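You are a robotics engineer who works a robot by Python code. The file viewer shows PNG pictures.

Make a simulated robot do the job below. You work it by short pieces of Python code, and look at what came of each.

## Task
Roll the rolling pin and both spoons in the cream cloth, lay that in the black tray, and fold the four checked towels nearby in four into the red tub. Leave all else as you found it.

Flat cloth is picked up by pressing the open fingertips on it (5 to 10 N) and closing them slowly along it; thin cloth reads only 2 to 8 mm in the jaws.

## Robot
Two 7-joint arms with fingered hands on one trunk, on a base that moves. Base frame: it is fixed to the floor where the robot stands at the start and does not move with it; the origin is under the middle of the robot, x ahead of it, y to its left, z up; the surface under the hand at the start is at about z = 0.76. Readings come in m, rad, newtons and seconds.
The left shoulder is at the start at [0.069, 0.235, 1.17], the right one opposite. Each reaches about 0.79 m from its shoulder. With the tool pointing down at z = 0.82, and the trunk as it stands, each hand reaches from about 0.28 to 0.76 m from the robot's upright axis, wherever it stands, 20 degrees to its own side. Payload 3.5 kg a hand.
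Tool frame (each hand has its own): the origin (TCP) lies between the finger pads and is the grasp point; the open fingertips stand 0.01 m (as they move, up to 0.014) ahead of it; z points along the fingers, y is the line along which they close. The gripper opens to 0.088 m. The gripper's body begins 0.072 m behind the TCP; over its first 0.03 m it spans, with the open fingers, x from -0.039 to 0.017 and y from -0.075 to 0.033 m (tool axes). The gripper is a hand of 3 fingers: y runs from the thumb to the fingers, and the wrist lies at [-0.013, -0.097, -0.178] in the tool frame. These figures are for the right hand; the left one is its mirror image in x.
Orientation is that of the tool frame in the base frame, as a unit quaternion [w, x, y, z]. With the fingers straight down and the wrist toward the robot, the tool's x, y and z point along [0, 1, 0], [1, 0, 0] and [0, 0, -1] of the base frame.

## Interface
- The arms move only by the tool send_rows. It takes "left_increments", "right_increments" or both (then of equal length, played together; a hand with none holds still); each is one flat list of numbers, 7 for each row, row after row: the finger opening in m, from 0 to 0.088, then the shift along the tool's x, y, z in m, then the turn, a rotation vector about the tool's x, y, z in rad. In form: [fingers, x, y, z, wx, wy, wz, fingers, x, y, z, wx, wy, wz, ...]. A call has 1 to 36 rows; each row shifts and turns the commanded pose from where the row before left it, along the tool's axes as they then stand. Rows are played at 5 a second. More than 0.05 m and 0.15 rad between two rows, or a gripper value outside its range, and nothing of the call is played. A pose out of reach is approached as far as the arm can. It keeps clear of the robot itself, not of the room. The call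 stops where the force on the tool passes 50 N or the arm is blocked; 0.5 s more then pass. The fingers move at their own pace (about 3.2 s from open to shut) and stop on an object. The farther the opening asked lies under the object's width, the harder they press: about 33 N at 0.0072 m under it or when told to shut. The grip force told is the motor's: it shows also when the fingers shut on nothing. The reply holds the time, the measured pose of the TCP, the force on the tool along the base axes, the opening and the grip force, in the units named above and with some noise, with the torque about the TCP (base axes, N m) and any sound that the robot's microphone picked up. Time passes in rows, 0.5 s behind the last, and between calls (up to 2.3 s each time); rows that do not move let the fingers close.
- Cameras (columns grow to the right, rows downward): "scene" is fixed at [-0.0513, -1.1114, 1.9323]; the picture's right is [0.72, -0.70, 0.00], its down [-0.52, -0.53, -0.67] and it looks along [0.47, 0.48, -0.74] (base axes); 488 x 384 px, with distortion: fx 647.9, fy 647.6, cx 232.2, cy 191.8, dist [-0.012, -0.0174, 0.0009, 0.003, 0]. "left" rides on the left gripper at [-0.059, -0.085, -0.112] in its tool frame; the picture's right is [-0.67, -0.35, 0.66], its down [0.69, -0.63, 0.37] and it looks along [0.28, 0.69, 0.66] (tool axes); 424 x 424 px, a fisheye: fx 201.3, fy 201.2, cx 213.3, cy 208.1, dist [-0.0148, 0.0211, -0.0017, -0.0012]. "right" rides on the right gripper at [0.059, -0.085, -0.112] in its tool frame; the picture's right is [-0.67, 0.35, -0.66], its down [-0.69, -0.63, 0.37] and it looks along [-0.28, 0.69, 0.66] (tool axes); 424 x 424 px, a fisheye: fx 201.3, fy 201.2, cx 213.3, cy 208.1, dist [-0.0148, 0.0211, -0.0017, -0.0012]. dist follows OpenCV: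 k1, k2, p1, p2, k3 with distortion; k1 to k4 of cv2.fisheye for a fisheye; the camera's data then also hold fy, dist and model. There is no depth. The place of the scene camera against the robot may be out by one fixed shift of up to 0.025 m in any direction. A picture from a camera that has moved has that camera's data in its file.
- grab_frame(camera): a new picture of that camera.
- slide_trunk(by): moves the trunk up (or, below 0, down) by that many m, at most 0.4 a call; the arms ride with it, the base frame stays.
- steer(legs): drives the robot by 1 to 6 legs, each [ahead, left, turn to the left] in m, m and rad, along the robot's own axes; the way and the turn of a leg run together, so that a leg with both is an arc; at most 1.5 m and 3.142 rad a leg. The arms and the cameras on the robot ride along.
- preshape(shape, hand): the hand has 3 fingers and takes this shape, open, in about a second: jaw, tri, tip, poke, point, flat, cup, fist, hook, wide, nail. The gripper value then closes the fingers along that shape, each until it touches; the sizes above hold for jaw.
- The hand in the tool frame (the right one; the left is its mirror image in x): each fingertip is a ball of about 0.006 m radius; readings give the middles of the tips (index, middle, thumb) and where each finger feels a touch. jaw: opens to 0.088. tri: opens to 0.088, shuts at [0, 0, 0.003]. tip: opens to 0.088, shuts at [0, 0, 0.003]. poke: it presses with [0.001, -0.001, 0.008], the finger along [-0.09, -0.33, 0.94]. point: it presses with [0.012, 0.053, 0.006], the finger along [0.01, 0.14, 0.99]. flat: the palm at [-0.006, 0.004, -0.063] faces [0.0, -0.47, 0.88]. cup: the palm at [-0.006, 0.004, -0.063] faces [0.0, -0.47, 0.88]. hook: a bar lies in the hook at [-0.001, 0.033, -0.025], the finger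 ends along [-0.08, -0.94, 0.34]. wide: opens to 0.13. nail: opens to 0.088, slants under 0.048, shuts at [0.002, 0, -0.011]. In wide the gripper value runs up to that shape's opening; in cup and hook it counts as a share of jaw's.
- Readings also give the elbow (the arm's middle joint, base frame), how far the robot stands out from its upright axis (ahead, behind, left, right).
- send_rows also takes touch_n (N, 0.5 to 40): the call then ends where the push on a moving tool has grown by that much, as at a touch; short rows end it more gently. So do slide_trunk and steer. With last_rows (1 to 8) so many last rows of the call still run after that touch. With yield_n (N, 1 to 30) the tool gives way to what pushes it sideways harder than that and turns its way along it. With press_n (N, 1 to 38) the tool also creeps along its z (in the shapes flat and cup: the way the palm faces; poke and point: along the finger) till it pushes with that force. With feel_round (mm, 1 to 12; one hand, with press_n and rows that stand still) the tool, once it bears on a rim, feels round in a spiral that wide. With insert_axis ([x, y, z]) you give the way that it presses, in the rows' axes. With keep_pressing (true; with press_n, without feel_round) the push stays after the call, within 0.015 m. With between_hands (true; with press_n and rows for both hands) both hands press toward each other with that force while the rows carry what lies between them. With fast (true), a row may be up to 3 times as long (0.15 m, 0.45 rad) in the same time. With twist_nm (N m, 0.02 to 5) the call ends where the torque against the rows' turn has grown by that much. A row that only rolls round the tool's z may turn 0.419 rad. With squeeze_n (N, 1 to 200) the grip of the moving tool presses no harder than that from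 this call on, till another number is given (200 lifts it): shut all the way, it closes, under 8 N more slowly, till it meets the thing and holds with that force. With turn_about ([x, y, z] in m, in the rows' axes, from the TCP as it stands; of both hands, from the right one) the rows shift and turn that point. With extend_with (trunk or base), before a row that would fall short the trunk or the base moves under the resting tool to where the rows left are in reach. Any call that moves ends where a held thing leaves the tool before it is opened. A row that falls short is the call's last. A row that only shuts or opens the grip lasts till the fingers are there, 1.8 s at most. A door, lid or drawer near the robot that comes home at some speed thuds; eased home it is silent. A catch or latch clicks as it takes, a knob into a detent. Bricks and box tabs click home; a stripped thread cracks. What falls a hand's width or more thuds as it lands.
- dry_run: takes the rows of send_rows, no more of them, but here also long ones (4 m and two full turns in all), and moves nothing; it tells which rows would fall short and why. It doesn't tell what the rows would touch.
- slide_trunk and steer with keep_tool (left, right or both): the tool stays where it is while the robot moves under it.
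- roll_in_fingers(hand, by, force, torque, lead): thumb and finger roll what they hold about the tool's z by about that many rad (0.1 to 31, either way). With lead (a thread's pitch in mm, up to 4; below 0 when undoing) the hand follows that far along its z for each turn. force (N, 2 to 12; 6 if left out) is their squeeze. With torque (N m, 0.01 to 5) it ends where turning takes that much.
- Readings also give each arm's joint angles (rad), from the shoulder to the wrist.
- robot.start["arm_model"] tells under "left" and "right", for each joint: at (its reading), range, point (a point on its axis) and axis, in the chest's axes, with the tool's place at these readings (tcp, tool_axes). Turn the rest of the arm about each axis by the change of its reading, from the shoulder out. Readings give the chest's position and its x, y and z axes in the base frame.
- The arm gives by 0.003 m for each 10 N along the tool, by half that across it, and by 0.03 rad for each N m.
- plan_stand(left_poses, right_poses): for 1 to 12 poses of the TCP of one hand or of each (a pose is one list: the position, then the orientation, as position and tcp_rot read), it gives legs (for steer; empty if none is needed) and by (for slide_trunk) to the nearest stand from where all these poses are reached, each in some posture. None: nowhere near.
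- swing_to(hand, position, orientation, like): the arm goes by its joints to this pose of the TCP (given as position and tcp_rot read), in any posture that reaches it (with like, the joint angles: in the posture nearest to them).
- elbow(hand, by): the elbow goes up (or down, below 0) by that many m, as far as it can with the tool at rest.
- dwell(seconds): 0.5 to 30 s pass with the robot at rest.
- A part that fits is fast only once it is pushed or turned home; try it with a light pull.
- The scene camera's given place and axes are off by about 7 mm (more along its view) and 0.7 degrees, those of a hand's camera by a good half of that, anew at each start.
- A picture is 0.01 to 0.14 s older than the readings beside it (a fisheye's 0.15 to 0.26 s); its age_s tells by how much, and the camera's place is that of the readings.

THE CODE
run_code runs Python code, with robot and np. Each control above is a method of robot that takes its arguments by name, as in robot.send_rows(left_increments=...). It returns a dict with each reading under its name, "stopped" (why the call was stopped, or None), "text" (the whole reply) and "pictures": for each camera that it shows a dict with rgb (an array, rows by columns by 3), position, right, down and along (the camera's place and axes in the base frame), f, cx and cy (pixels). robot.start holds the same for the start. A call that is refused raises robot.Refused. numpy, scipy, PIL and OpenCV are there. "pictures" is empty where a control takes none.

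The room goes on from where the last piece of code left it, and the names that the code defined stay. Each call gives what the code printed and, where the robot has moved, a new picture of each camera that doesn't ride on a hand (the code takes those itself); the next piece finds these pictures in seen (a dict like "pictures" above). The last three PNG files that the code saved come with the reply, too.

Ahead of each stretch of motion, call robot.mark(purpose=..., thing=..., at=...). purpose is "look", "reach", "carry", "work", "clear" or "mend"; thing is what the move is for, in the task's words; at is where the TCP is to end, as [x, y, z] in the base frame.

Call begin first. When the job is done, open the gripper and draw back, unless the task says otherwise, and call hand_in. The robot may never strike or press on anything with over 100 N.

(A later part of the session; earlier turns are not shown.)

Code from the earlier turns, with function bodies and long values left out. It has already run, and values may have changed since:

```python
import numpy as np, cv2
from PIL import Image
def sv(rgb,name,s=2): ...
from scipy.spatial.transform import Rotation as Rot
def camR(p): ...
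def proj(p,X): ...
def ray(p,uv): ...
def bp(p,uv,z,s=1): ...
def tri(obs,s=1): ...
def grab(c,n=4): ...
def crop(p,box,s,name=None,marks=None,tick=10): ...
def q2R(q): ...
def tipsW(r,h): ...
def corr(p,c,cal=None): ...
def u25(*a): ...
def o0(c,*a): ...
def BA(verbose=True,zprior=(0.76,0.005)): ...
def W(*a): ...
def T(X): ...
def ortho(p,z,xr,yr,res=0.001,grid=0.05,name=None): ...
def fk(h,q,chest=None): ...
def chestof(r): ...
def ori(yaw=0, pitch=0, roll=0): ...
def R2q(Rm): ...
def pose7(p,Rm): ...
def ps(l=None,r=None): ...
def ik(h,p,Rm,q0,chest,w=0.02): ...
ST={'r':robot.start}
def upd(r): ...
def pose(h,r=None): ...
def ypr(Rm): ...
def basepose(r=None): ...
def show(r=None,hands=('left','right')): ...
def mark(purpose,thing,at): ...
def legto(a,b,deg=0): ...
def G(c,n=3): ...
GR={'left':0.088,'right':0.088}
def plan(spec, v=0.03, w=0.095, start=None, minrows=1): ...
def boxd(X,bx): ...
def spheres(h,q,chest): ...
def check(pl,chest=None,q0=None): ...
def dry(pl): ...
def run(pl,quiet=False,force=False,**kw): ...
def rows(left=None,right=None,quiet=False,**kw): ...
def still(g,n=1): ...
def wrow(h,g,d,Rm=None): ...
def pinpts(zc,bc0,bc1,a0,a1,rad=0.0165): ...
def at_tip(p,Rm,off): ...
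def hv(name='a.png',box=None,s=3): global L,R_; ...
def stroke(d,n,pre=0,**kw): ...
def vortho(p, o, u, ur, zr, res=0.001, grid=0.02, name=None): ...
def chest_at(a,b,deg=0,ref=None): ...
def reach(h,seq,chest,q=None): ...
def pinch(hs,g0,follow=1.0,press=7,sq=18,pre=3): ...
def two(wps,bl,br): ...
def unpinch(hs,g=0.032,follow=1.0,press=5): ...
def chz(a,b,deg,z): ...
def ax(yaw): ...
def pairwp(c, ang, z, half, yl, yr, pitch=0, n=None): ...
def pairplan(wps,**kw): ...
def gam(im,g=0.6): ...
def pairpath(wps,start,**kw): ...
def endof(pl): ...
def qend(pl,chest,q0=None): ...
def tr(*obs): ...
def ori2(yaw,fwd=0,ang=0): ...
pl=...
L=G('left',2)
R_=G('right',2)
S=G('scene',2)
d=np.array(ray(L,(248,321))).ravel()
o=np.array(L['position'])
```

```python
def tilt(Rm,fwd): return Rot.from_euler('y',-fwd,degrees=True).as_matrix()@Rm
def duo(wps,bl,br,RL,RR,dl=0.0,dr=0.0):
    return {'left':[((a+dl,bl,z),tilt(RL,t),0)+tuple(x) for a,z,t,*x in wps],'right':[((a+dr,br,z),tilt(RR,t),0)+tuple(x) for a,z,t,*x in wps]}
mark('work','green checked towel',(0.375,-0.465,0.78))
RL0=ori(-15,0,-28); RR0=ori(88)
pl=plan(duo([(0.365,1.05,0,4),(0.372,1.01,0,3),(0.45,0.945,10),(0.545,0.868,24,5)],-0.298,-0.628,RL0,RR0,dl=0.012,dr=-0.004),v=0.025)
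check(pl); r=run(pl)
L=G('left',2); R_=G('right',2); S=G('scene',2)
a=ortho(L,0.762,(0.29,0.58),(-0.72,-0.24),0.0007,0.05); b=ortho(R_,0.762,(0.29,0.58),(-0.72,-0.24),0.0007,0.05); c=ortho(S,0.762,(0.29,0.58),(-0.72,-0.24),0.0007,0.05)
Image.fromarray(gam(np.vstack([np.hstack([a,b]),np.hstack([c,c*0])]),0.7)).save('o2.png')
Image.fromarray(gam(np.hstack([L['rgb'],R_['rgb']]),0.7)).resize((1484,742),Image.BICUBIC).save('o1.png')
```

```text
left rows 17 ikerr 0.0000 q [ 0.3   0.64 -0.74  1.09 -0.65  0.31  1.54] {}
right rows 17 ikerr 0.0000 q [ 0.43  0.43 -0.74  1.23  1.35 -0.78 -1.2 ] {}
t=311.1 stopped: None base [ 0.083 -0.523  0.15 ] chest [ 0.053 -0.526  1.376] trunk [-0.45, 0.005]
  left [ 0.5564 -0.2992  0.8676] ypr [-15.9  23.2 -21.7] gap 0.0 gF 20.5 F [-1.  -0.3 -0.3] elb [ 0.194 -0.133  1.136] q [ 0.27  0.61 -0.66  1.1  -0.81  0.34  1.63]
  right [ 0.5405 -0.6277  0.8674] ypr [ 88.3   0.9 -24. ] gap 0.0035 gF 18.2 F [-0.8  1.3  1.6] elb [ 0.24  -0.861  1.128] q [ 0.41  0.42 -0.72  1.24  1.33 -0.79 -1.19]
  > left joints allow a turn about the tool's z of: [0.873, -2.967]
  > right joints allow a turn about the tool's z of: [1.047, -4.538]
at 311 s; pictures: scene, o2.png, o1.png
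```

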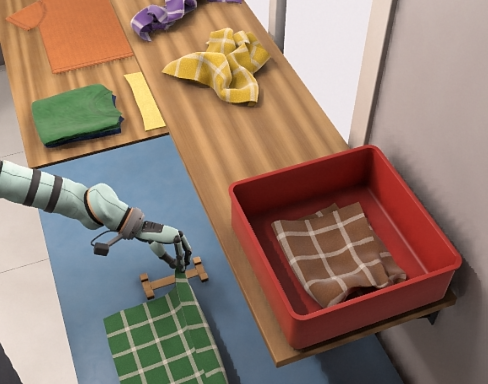

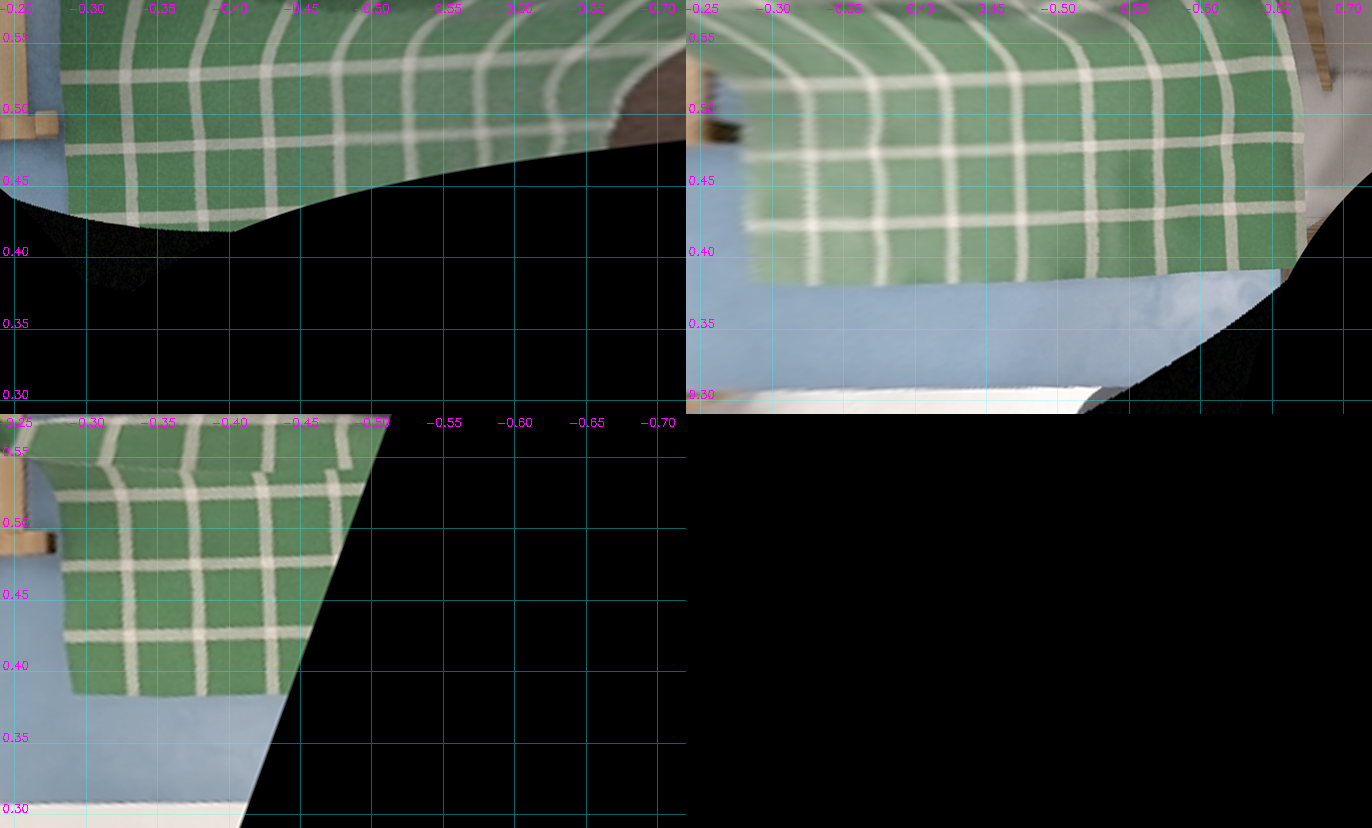

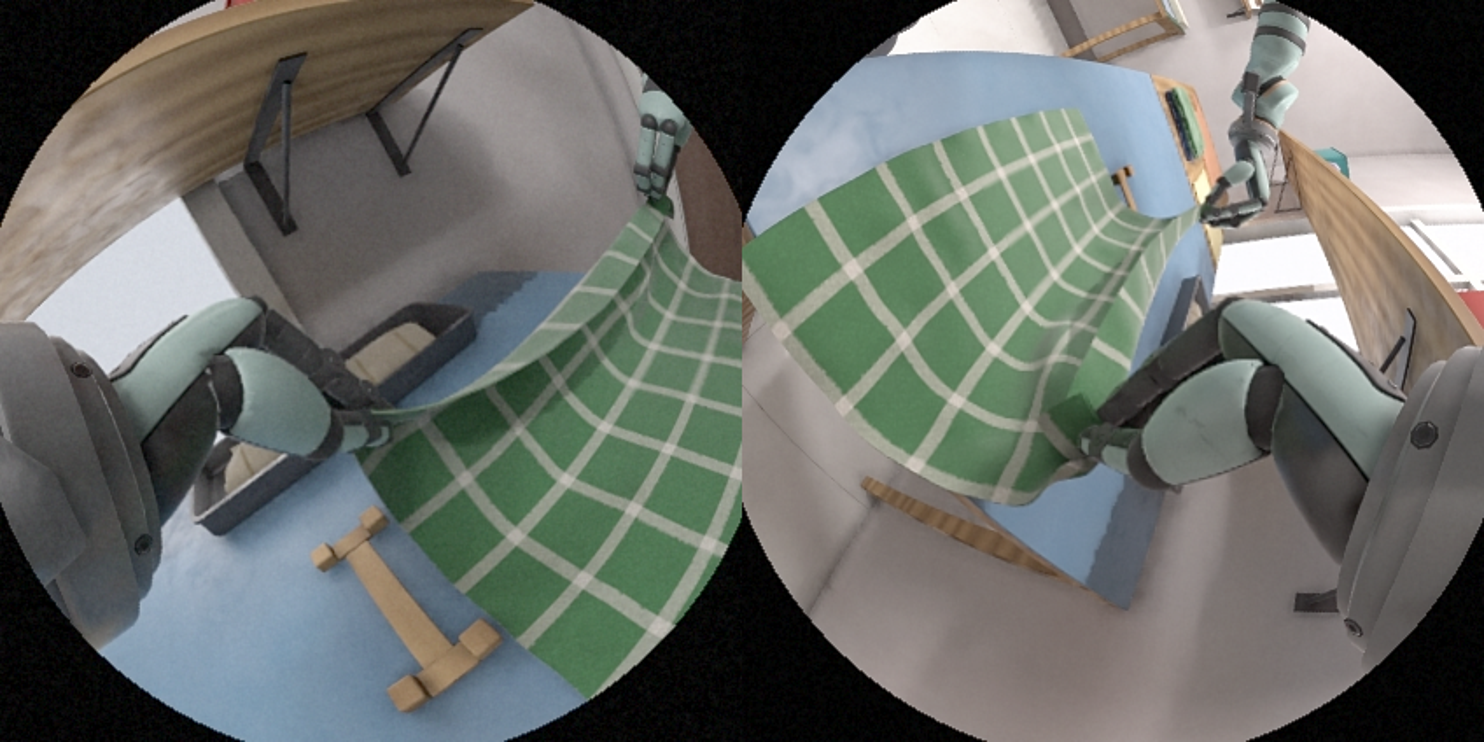

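```python
pl=plan({'left':[((0.495,-0.299,0.858),tilt(RL0,22),0),((0.43,-0.30,0.818),tilt(RL0,20),0),((0.402,-0.301,0.790),tilt(ori(-18,0,-22),18),0),((0.399,-0.302,0.779),tilt(ori(-18,0,-20),18),0,2)],
         'right':[((0.485,-0.628,0.856),tilt(RR0,16),0),((0.43,-0.627,0.815),tilt(RR0,6),0),((0.409,-0.626,0.786),RR0,0),((0.408,-0.626,0.7745),RR0,0,2)]},v=0.022)
check(pl); r=run(pl)
L=G('left',2); R_=G('right',2); S=G('scene',2)
a=ortho(L,0.765,(0.32,0.58),(-0.72,-0.24),0.0007,0.05); b=ortho(R_,0.765,(0.32,0.58),(-0.72,-0.24),0.0007,0.05); c=ortho(S,0.765,(0.32,0.58),(-0.72,-0.24),0.0007,0.05)
Image.fromarray(gam(np.vstack([np.hstack([a,b]),np.hstack([c,c*0])]),0.7)).save('o2.png')
Image.fromarray(gam(np.hstack([L['rgb'],R_['rgb']]),0.7)).resize((1484,742),Image.BICUBIC).save('o1.png')
```

```text
left rows 11 ikerr 0.0000 q [-0.11  0.53 -0.58  1.25 -0.89  0.22  1.41] {}
right rows 11 ikerr 0.0000 q [ 0.31  0.35 -0.79  1.07  1.52 -0.96 -1.14] {'table': (0.037, 'finger', 11)}
t=314.0 stopped: None base [ 0.083 -0.523  0.036] chest [ 0.051 -0.526  1.375] trunk [-0.45, 0.005]
  left [ 0.3984 -0.3002  0.7798] ypr [-19.4  16.9 -14.2] gap 0.0 gF 20.0 F [ 0.9 -0.4 -0.4] elb [ 0.079 -0.143  1.11 ] q [-0.11  0.55 -0.58  1.26 -0.92  0.23  1.45]
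  right [ 0.4082 -0.626   0.7749] ypr [88.2 -0.   0. ] gap 0.0035 gF 17.9 F [2.9 0.9 2.8] elb [ 0.21  -0.848  1.108] q [ 0.31  0.36 -0.82  1.09  1.52 -0.95 -1.13]
  > left joints allow a turn about the tool's z of: [4.538, -2.443]
  > right joints allow a turn about the tool's z of: [1.222, -1.047]
at 314 s; pictures: scene, o2.png, o1.png
```

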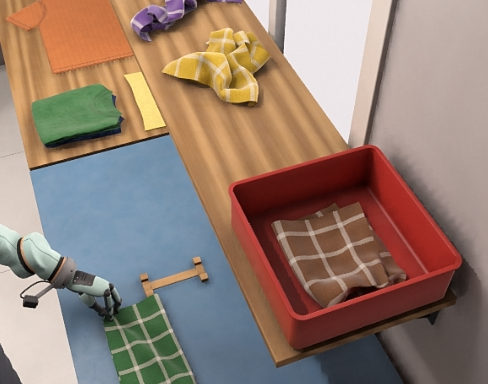

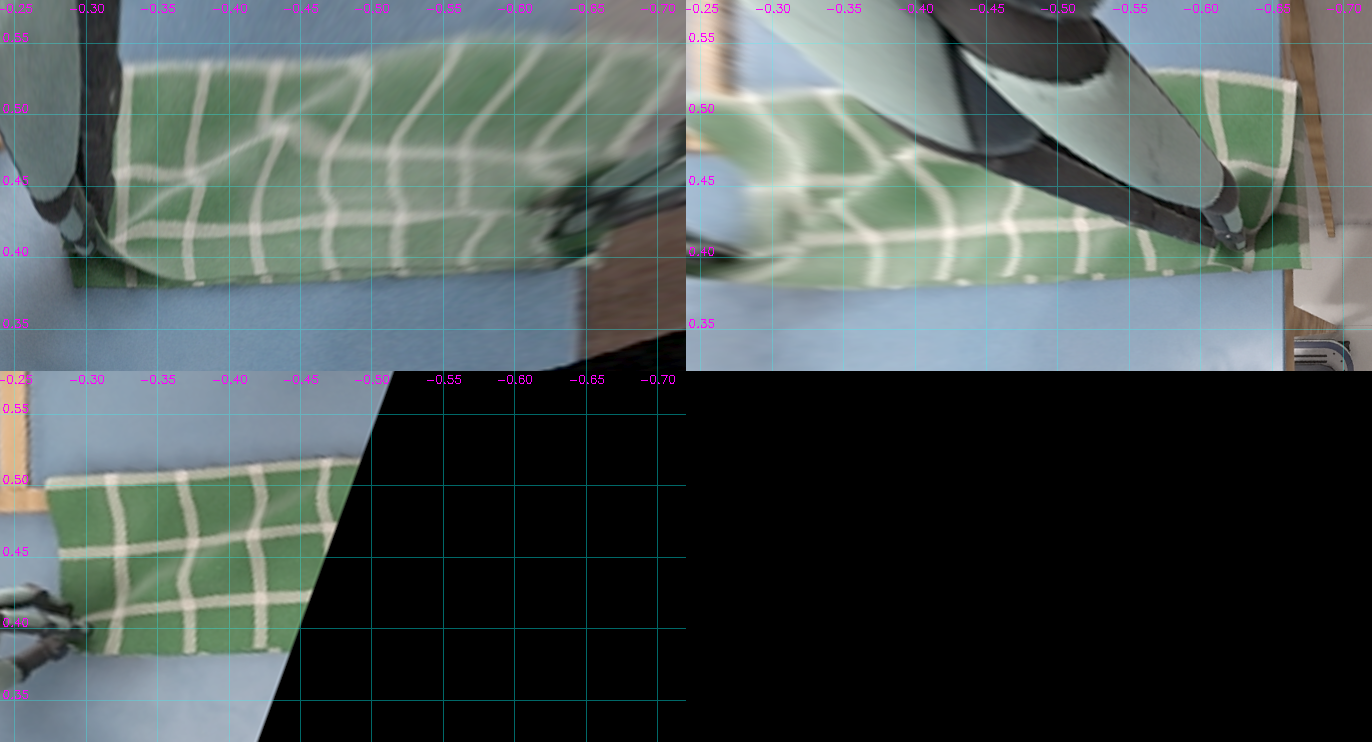

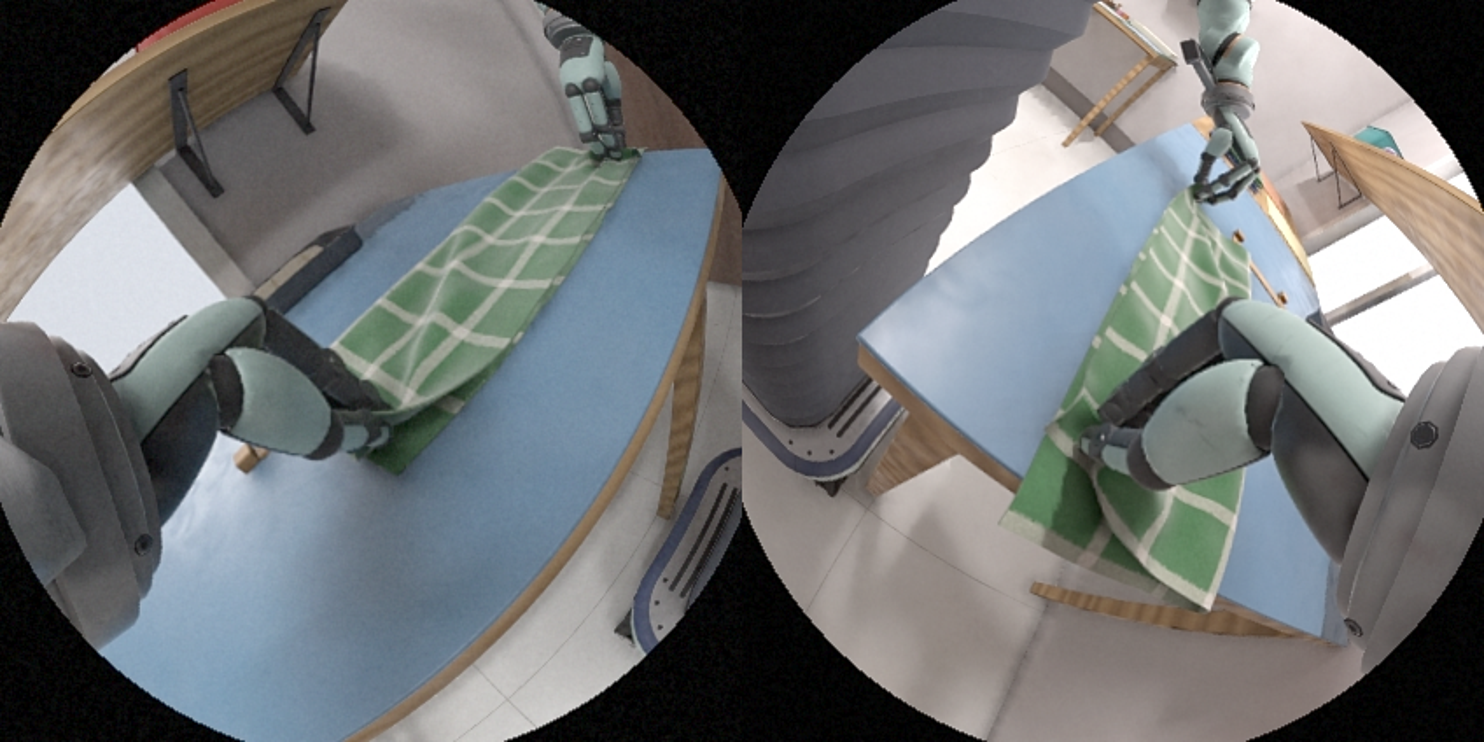

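```python
mark('clear','green checked towel',(0.40,-0.46,0.81))
n=7; g=0.038
Rl=pose('left')[1]; Rr=pose('right')[1]
dl=(-Rl[:,1]*0.014+np.array([0,0.004,0.005]))/n
lrows=[wrow('left',g,dl)]*n+still(g,1)
rrows=[wrow('right',g,(0,0,-0.002))]+[wrow('right',g,-Rr[:,1]*0.016/n)]*n
r=rows(left=lrows,right=rrows)
L=G('left',2); R_=G('right',2)
Image.fromarray(gam(np.hstack([crop(L,(150,170,330,330),4),crop(R_,(120,190,300,350),4)]),0.7)).save('o1.png')
```

```text
t=316.7 stopped: None base [ 0.083 -0.523  0.036] chest [ 0.051 -0.526  1.375] trunk [-0.45, 0.005]
  left [ 0.386  -0.2919  0.7806] ypr [-19.4  16.9 -14.2] gap 0.0381 gF 0.0 F [ 0.7  0.4 -0.4] elb [ 0.067 -0.141  1.113] q [-0.15  0.56 -0.56  1.29 -0.92  0.25  1.42]
  right [ 0.4073 -0.6418  0.773 ] ypr [88.2  0.1  0. ] gap 0.0378 gF 0.0 F [1.5 2.  2.8] elb [ 0.206 -0.855  1.109] q [ 0.3   0.39 -0.8   1.08  1.56 -0.96 -1.17]
  > left joints allow a turn about the tool's z of: [4.363, -2.443]
  > right joints allow a turn about the tool's z of: [1.222, -1.047]
at 317 s; pictures: scene, o1.png
```

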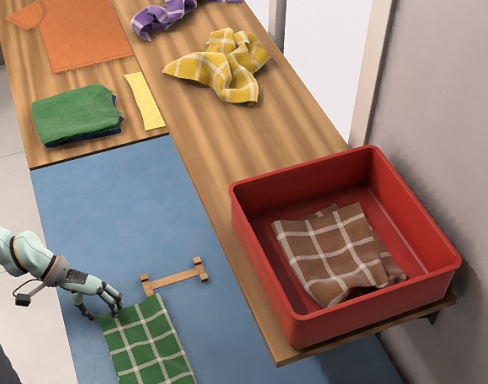

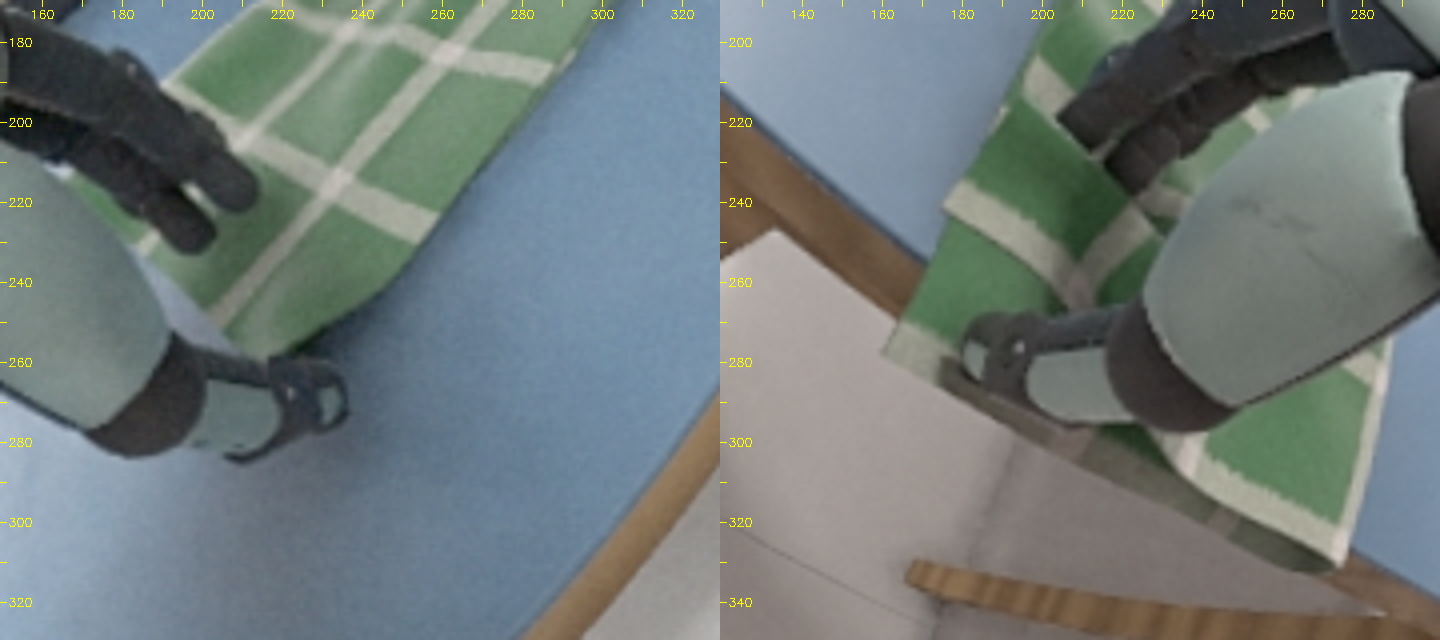

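```python
mark('reach','green checked towel',(0.458,-0.645,0.775))
pl=plan({'left':[((0.374,-0.28,0.788),pose('left')[1],0.038,2),((0.375,-0.29,0.90),ori(-25,15,-10),0.04),((0.41,-0.33,1.03),ori(-30,15,0),0.04)],
         'right':[((0.408,-0.645,0.795),ori(88),0.04,2),((0.435,-0.675,0.875),ori(89,24),0.046),((0.458,-0.682,0.935),ori(90,45),0.05)]},v=0.03,w=0.11)
check(pl); r=run(pl,quiet=True)
r=upd(robot.slide_trunk(by=-0.16)); show(r)
L=G('left',2); R_=G('right',2)
Image.fromarray(gam(np.hstack([L['rgb'],R_['rgb']]),0.7)).resize((1484,742),Image.BICUBIC).save('o1.png')
a=ortho(L,0.763,(0.36,0.56),(-0.72,-0.54),0.0003,0.02); b=ortho(R_,0.763,(0.36,0.56),(-0.72,-0.54),0.0003,0.02)
Image.fromarray(gam(np.hstack([a,b]),0.7)).save('o2.png'); print(T(tipsW(r,'right')))
```

```text
left rows 11 ikerr 0.0032 q [-0.25  0.58 -0.21  2.28 -2.81  1.08  2.75] {}
right rows 11 ikerr 0.0000 q [ 0.33  0.47 -0.39  0.94  2.62 -1.71 -1.44] {'table': (0.035, 'finger', 0)}
t=321.8 stopped: None base [ 0.083 -0.523  0.036] chest [ 0.074 -0.527  1.214] trunk [-0.29, 0.165]
  left [ 0.41   -0.3301  0.8711] ypr [-29.8  15.    0.1] gap 0.0397 gF 0.1 F [0.3 1.3 0.6] elb [ 0.133 -0.018  1.073] q [ 0.04  1.16 -0.69  2.4   0.34 -0.83  1.06]
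  right [ 0.4584 -0.6827  0.776 ] ypr [89.6 44.8 -0. ] gap 0.0489 gF 0.1 F [-0.1  1.6  1.2] elb [ 0.202 -0.876  0.943] q [ 0.26  0.4  -0.16  1.13  2.45 -1.79 -1.3 ]
[[ 0.4537 -0.6598  0.7945]
 [ 0.4677 -0.6595  0.7957]
 [ 0.458  -0.7032  0.7533]]
at 322 s; pictures: scene, o1.png, o2.png
```

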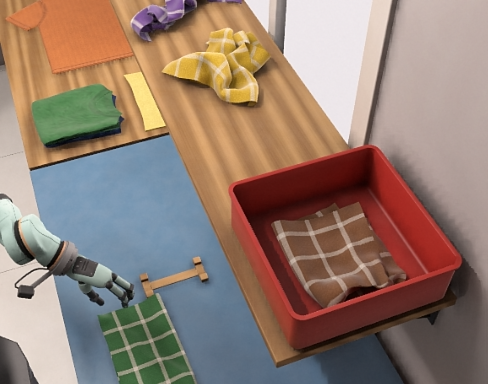

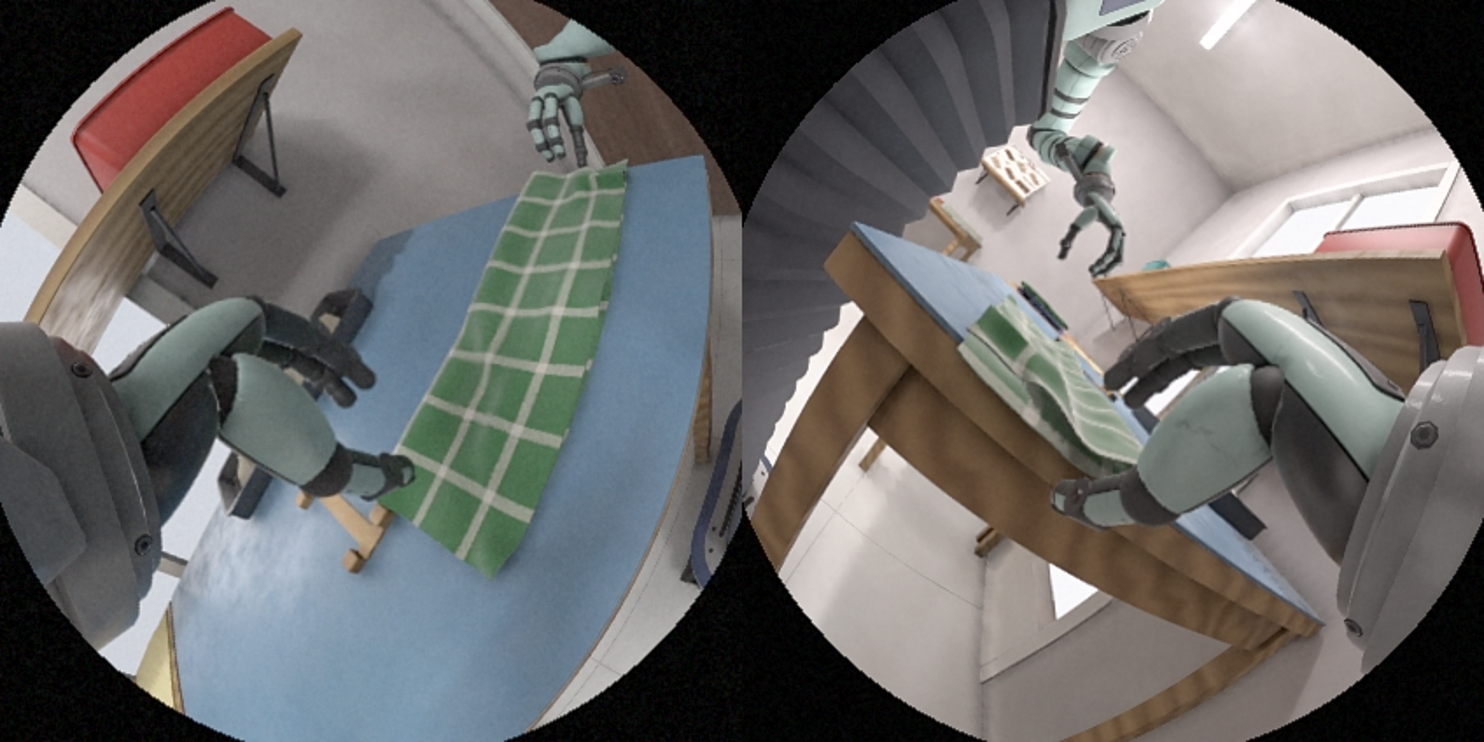

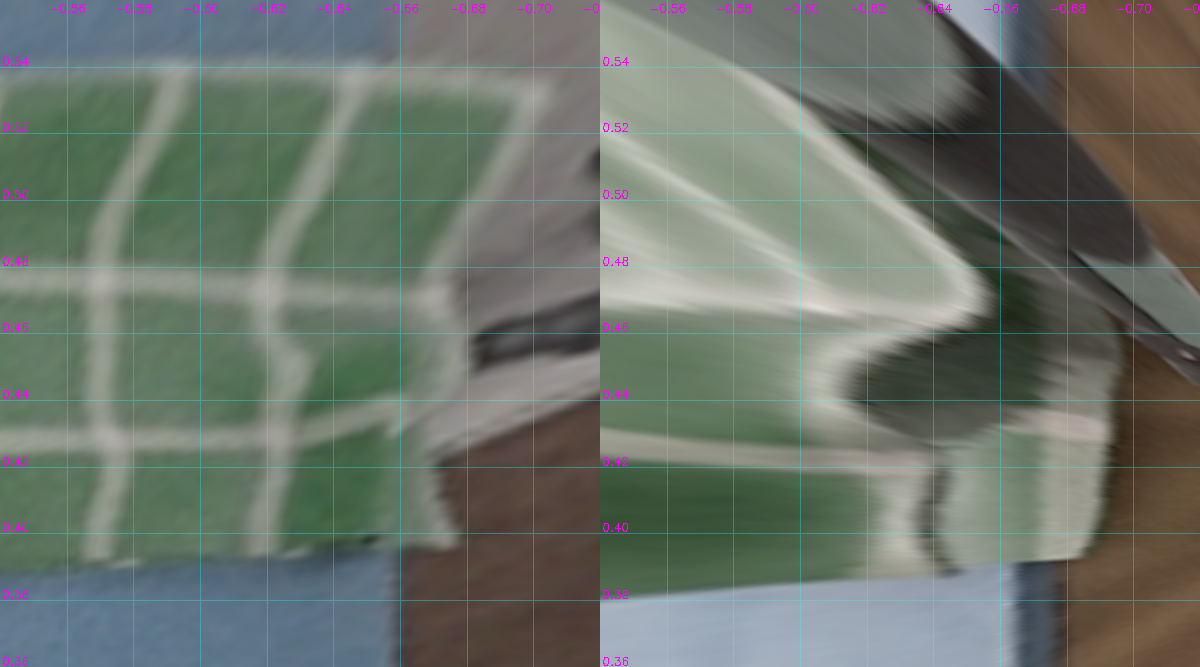

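```python
L=G('left',4); R_=G('right',4)
mk=np.array([[0.458,-0.66,0.759],[0.458,-0.675,0.759],[0.458,-0.675,0.75],[0.392,-0.675,0.76],[0.392,-0.66,0.76]])
Image.fromarray(gam(np.hstack([crop(R_,(110,160,250,300),6,marks=proj(R_,W(mk))),crop(L,(295,70,365,140),12,marks=proj(L,W(mk)))]),0.7)).save('o1.png')
```

```text
at 322 s; pictures: o1.png
```

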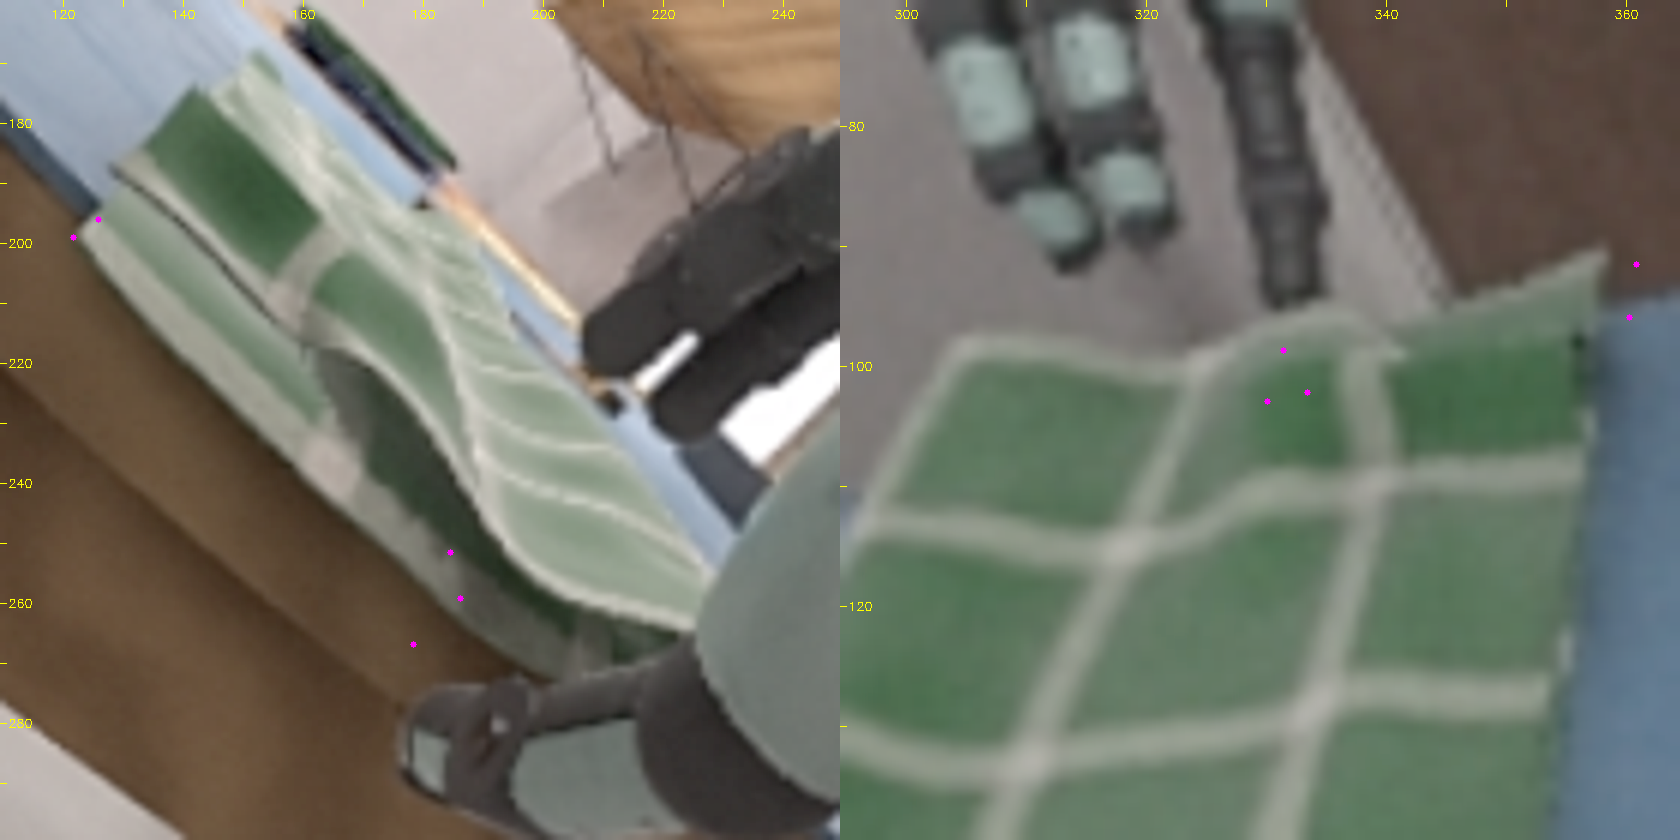

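```python
p0,Rr=pose('right'); off=p0-T(tipsW(ST['r'],'right'))[2]
th=[(-0.686,0.743,2),(-0.668,0.743,3),(-0.666,0.759,2),(-0.659,0.768,2),(-0.639,0.7685,3)]
Rr=ori(90,45)
pl=plan({'right':[(np.array([0.459,b,z])+off,Rr,GR['right'],n) for b,z,n in th]},v=0.012)
r=run(pl); print(T(tipsW(r,'right')))
R_=G('right',2); L=G('left',2)
Image.fromarray(gam(np.hstack([crop(R_,(110,170,250,310),6),crop(L,(295,70,365,140),12)]),0.7)).save('o1.png')
```

```text
t=324.6 stopped: None base [ 0.083 -0.523  0.036] chest [ 0.073 -0.531  1.214] trunk [-0.29, 0.165]
  right [ 0.4593 -0.6314  0.795 ] ypr [89.8 43.2 -0.2] gap 0.0559 gF 0.0 F [ -0.8 -27.8  14.6] elb [ 0.196 -0.858  0.934] q [ 0.24  0.34 -0.21  1.3   2.28 -1.64 -1.22]
  > right_touch: [-, -, [-0.0019, -0.0445, 0.0065]]
  > right joints allow a turn about the tool's z of: [2.269, -2.793]
[[ 0.4545 -0.6079  0.8129]
 [ 0.4685 -0.6076  0.8141]
 [ 0.4594 -0.6587  0.7664]]
at 325 s; pictures: scene, o1.png
```

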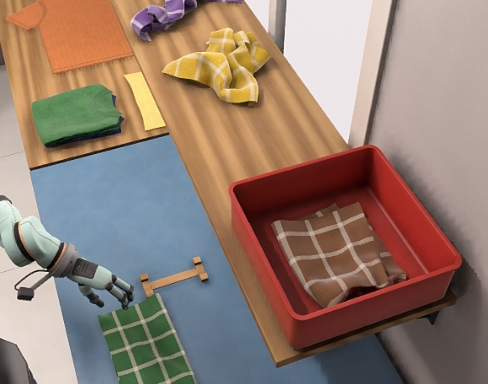

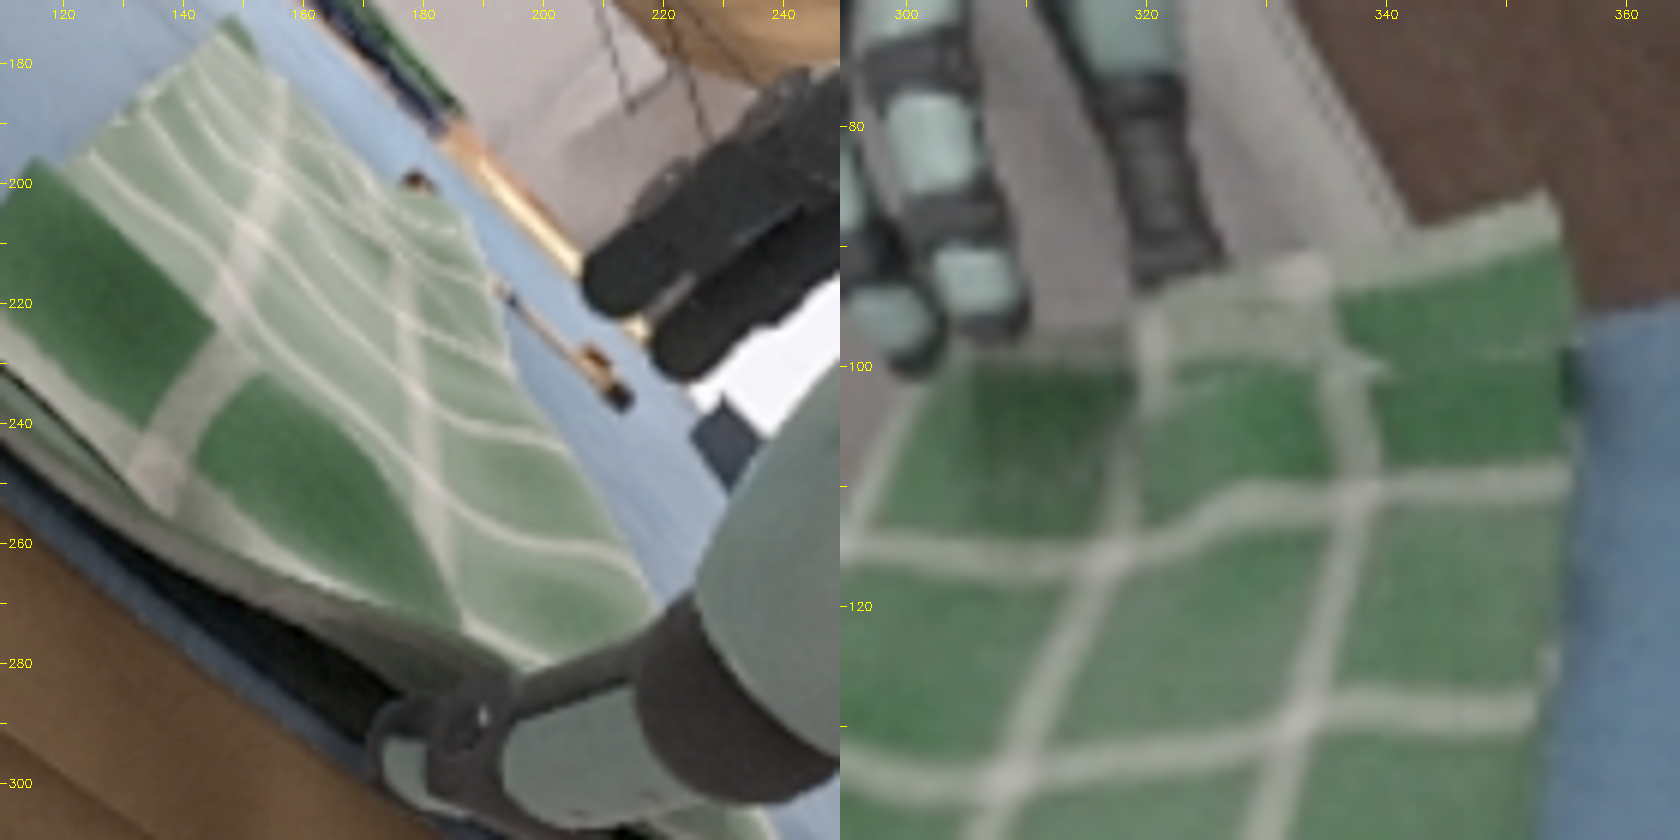

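```python
r=rows(right=[wrow('right',0.05,(0,-0.011,0.002)),wrow('right',0.05,(0,-0.002,0.004)),still(0.05)[0]])
print(T(tipsW(r,'right')))
```

```text
t=325.8 stopped: None base [ 0.083 -0.523  0.15 ] chest [ 0.075 -0.526  1.214] trunk [-0.29, 0.165]
  right [ 0.4593 -0.6307  0.7961] ypr [90.2 45.2 -0.1] gap 0.0454 gF 0.1 F [0.6 0.8 0. ] elb [ 0.197 -0.857  0.935] q [ 0.24  0.34 -0.2   1.27  2.34 -1.68 -1.24]
  > right joints allow a turn about the tool's z of: [2.443, -2.793]
[[ 0.4543 -0.608   0.8148]
 [ 0.4683 -0.6076  0.816 ]
 [ 0.46   -0.6488  0.7751]]
at 326 s; pictures: scene
```

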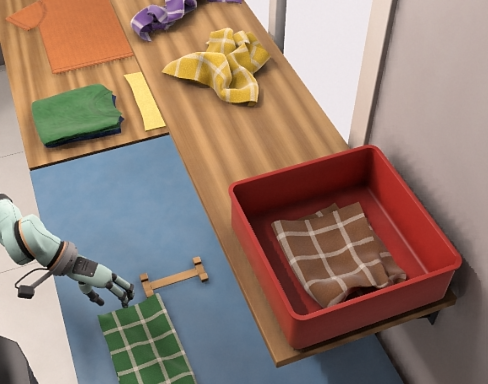

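```python
R_=G('right',2); L=G('left',2)
Image.fromarray(gam(np.hstack([crop(R_,(110,170,250,310),6),crop(L,(295,70,365,140),12)]),0.6)).save('o1.png')
```

```text
at 326 s; pictures: o1.png
```

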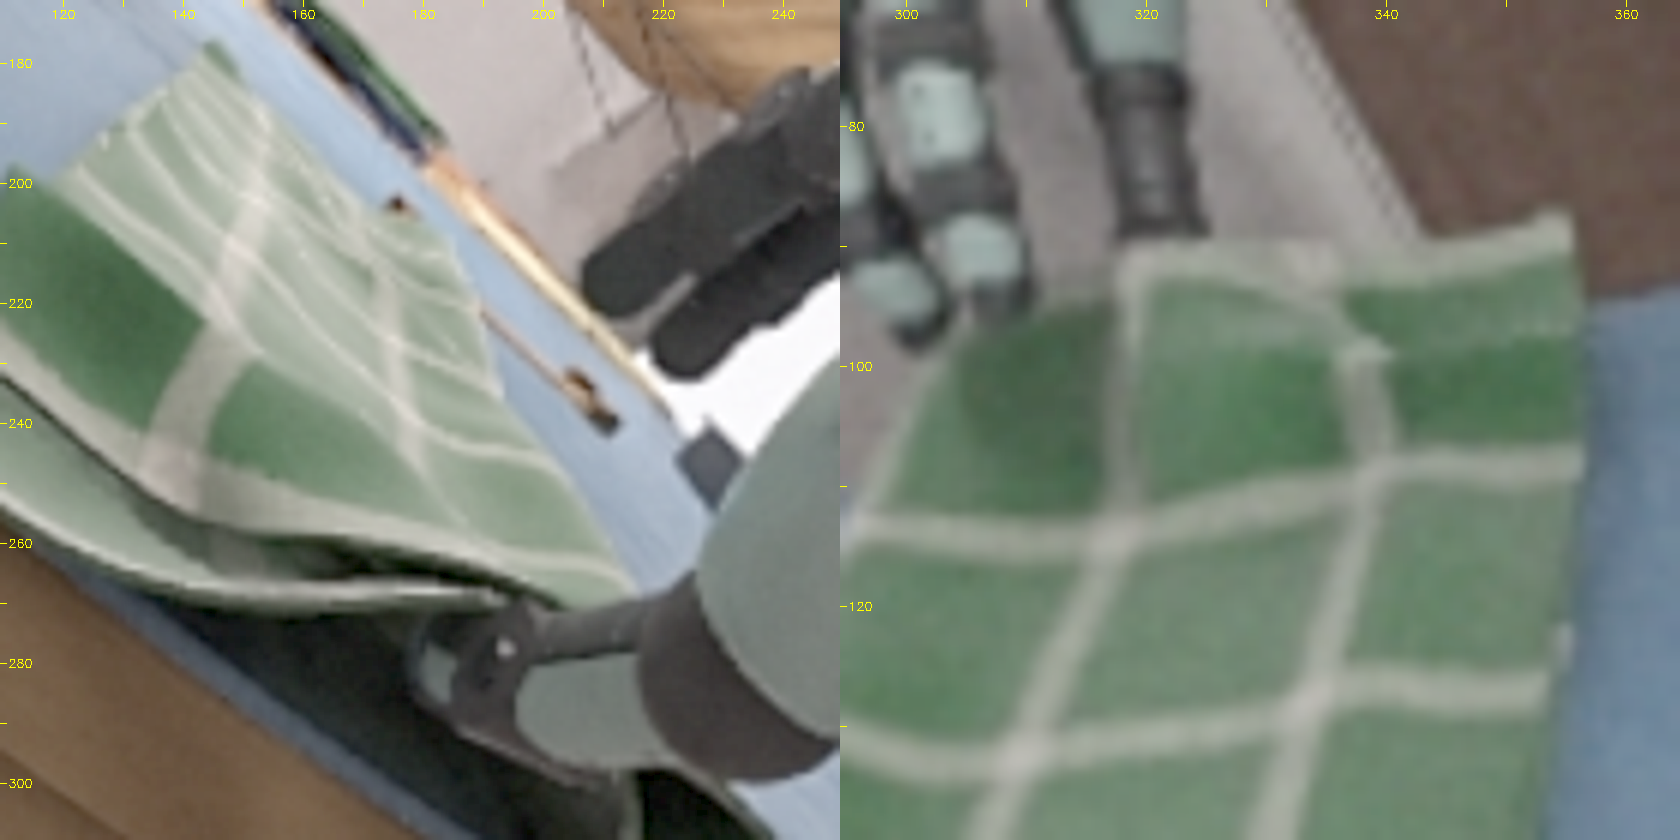

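```python
mark('work','green checked towel',(0.459,-0.628,0.781))
n=8; gs=[0.040,0.0345,0.029,0.0235,0.018,0.0125,0,0]
d=np.array([0,0.003,-0.014])/n
rr=[wrow('right',g,d+(np.array([0,0.004,0]) if i<2 else np.array([0,-0.008/6,0]))) for i,g in enumerate(gs)]
r=rows(right=rr+still(0,1),squeeze_n=20,quiet=True)
if r['right_grip_force']<12: r=rows(right=still(0,1),quiet=True)
show(r,hands=['right'])
R_=G('right',2); L=G('left',2)
Image.fromarray(gam(np.hstack([crop(R_,(130,170,270,310),6),crop(L,(295,70,365,140),12)]),0.6)).save('o1.png')
```

```text
t=329.1 stopped: None base [ 0.083 -0.523  0.036] chest [ 0.074 -0.527  1.214] trunk [-0.29, 0.165]
  right [ 0.4588 -0.628   0.7816] ypr [90.2 45.2 -0.1] gap 0.0 gF 20.1 F [1.9 0.9 2.1] elb [ 0.201 -0.85   0.934] q [ 0.26  0.32 -0.2   1.21  2.34 -1.69 -1.28]
  > left_mean force: [0.98, 1.22, -0.36]
  > right_mean force: [2.14, 0.09, 2.18]
  > right joints allow a turn about the tool's z of: [2.269, -2.793]
at 329 s; pictures: scene, o1.png
```

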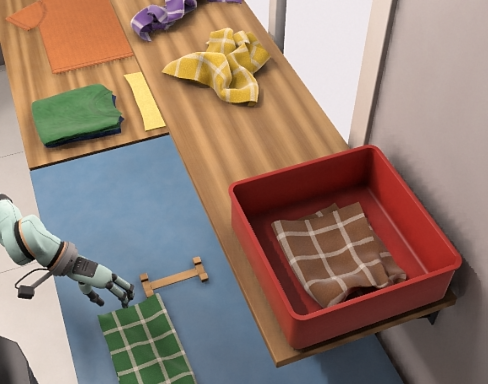

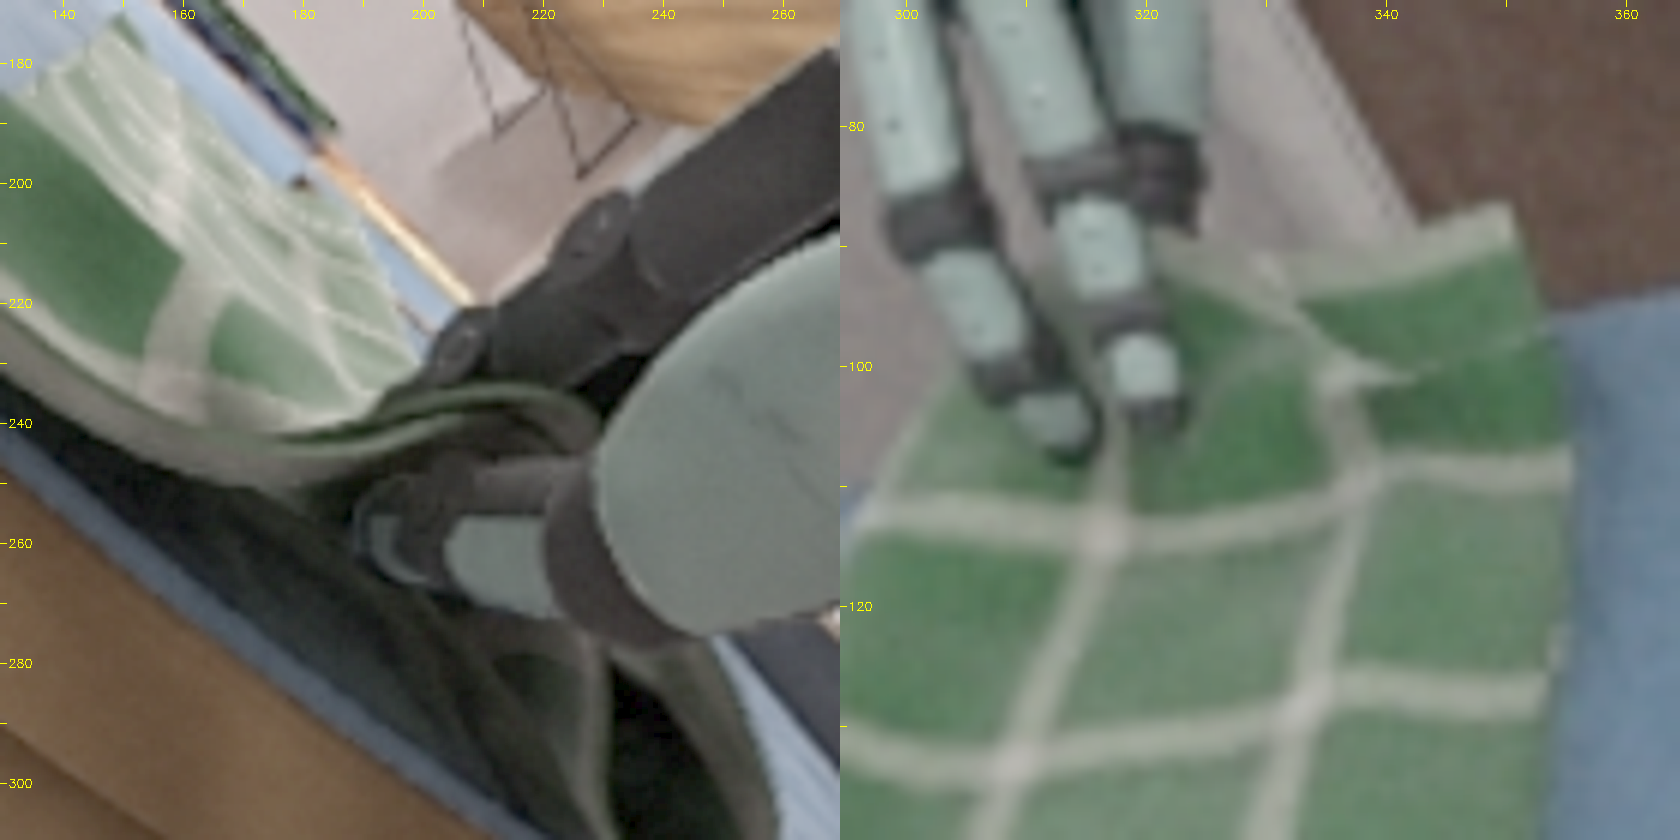

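```python
mark('carry','green checked towel',(0.82,-0.53,1.16))
pl=plan({'right':[((0.459,-0.628,0.82),ori(90,43),0,3),((0.455,-0.60,0.97),ori(88,32),0)]},v=0.03)
check(pl); r=run(pl,quiet=True)
r=upd(robot.slide_trunk(by=0.16)); show(r,hands=['right'])
R_=G('right',1); L=G('left',1)
Image.fromarray(gam(np.hstack([L['rgb'],R_['rgb']]),0.7)).resize((1484,742),Image.BICUBIC).save('o1.png')
```

```text
right rows 9 ikerr 0.0000 q [ 0.34  0.54 -0.26  1.97  2.04 -1.47 -0.48] {}
t=333.9 stopped: None base [ 0.083 -0.523  0.036] chest [ 0.052 -0.527  1.376] trunk [-0.45, 0.005]
  right [ 0.4557 -0.601   1.1283] ypr [87.9 31.9  0.2] gap 0.0 gF 19.8 F [0.8 1.8 0.2] elb [ 0.237 -0.951  1.182] q [ 0.43  0.75 -0.52  1.89  2.13 -1.16 -0.67]
at 334 s; pictures: scene, o1.png
```

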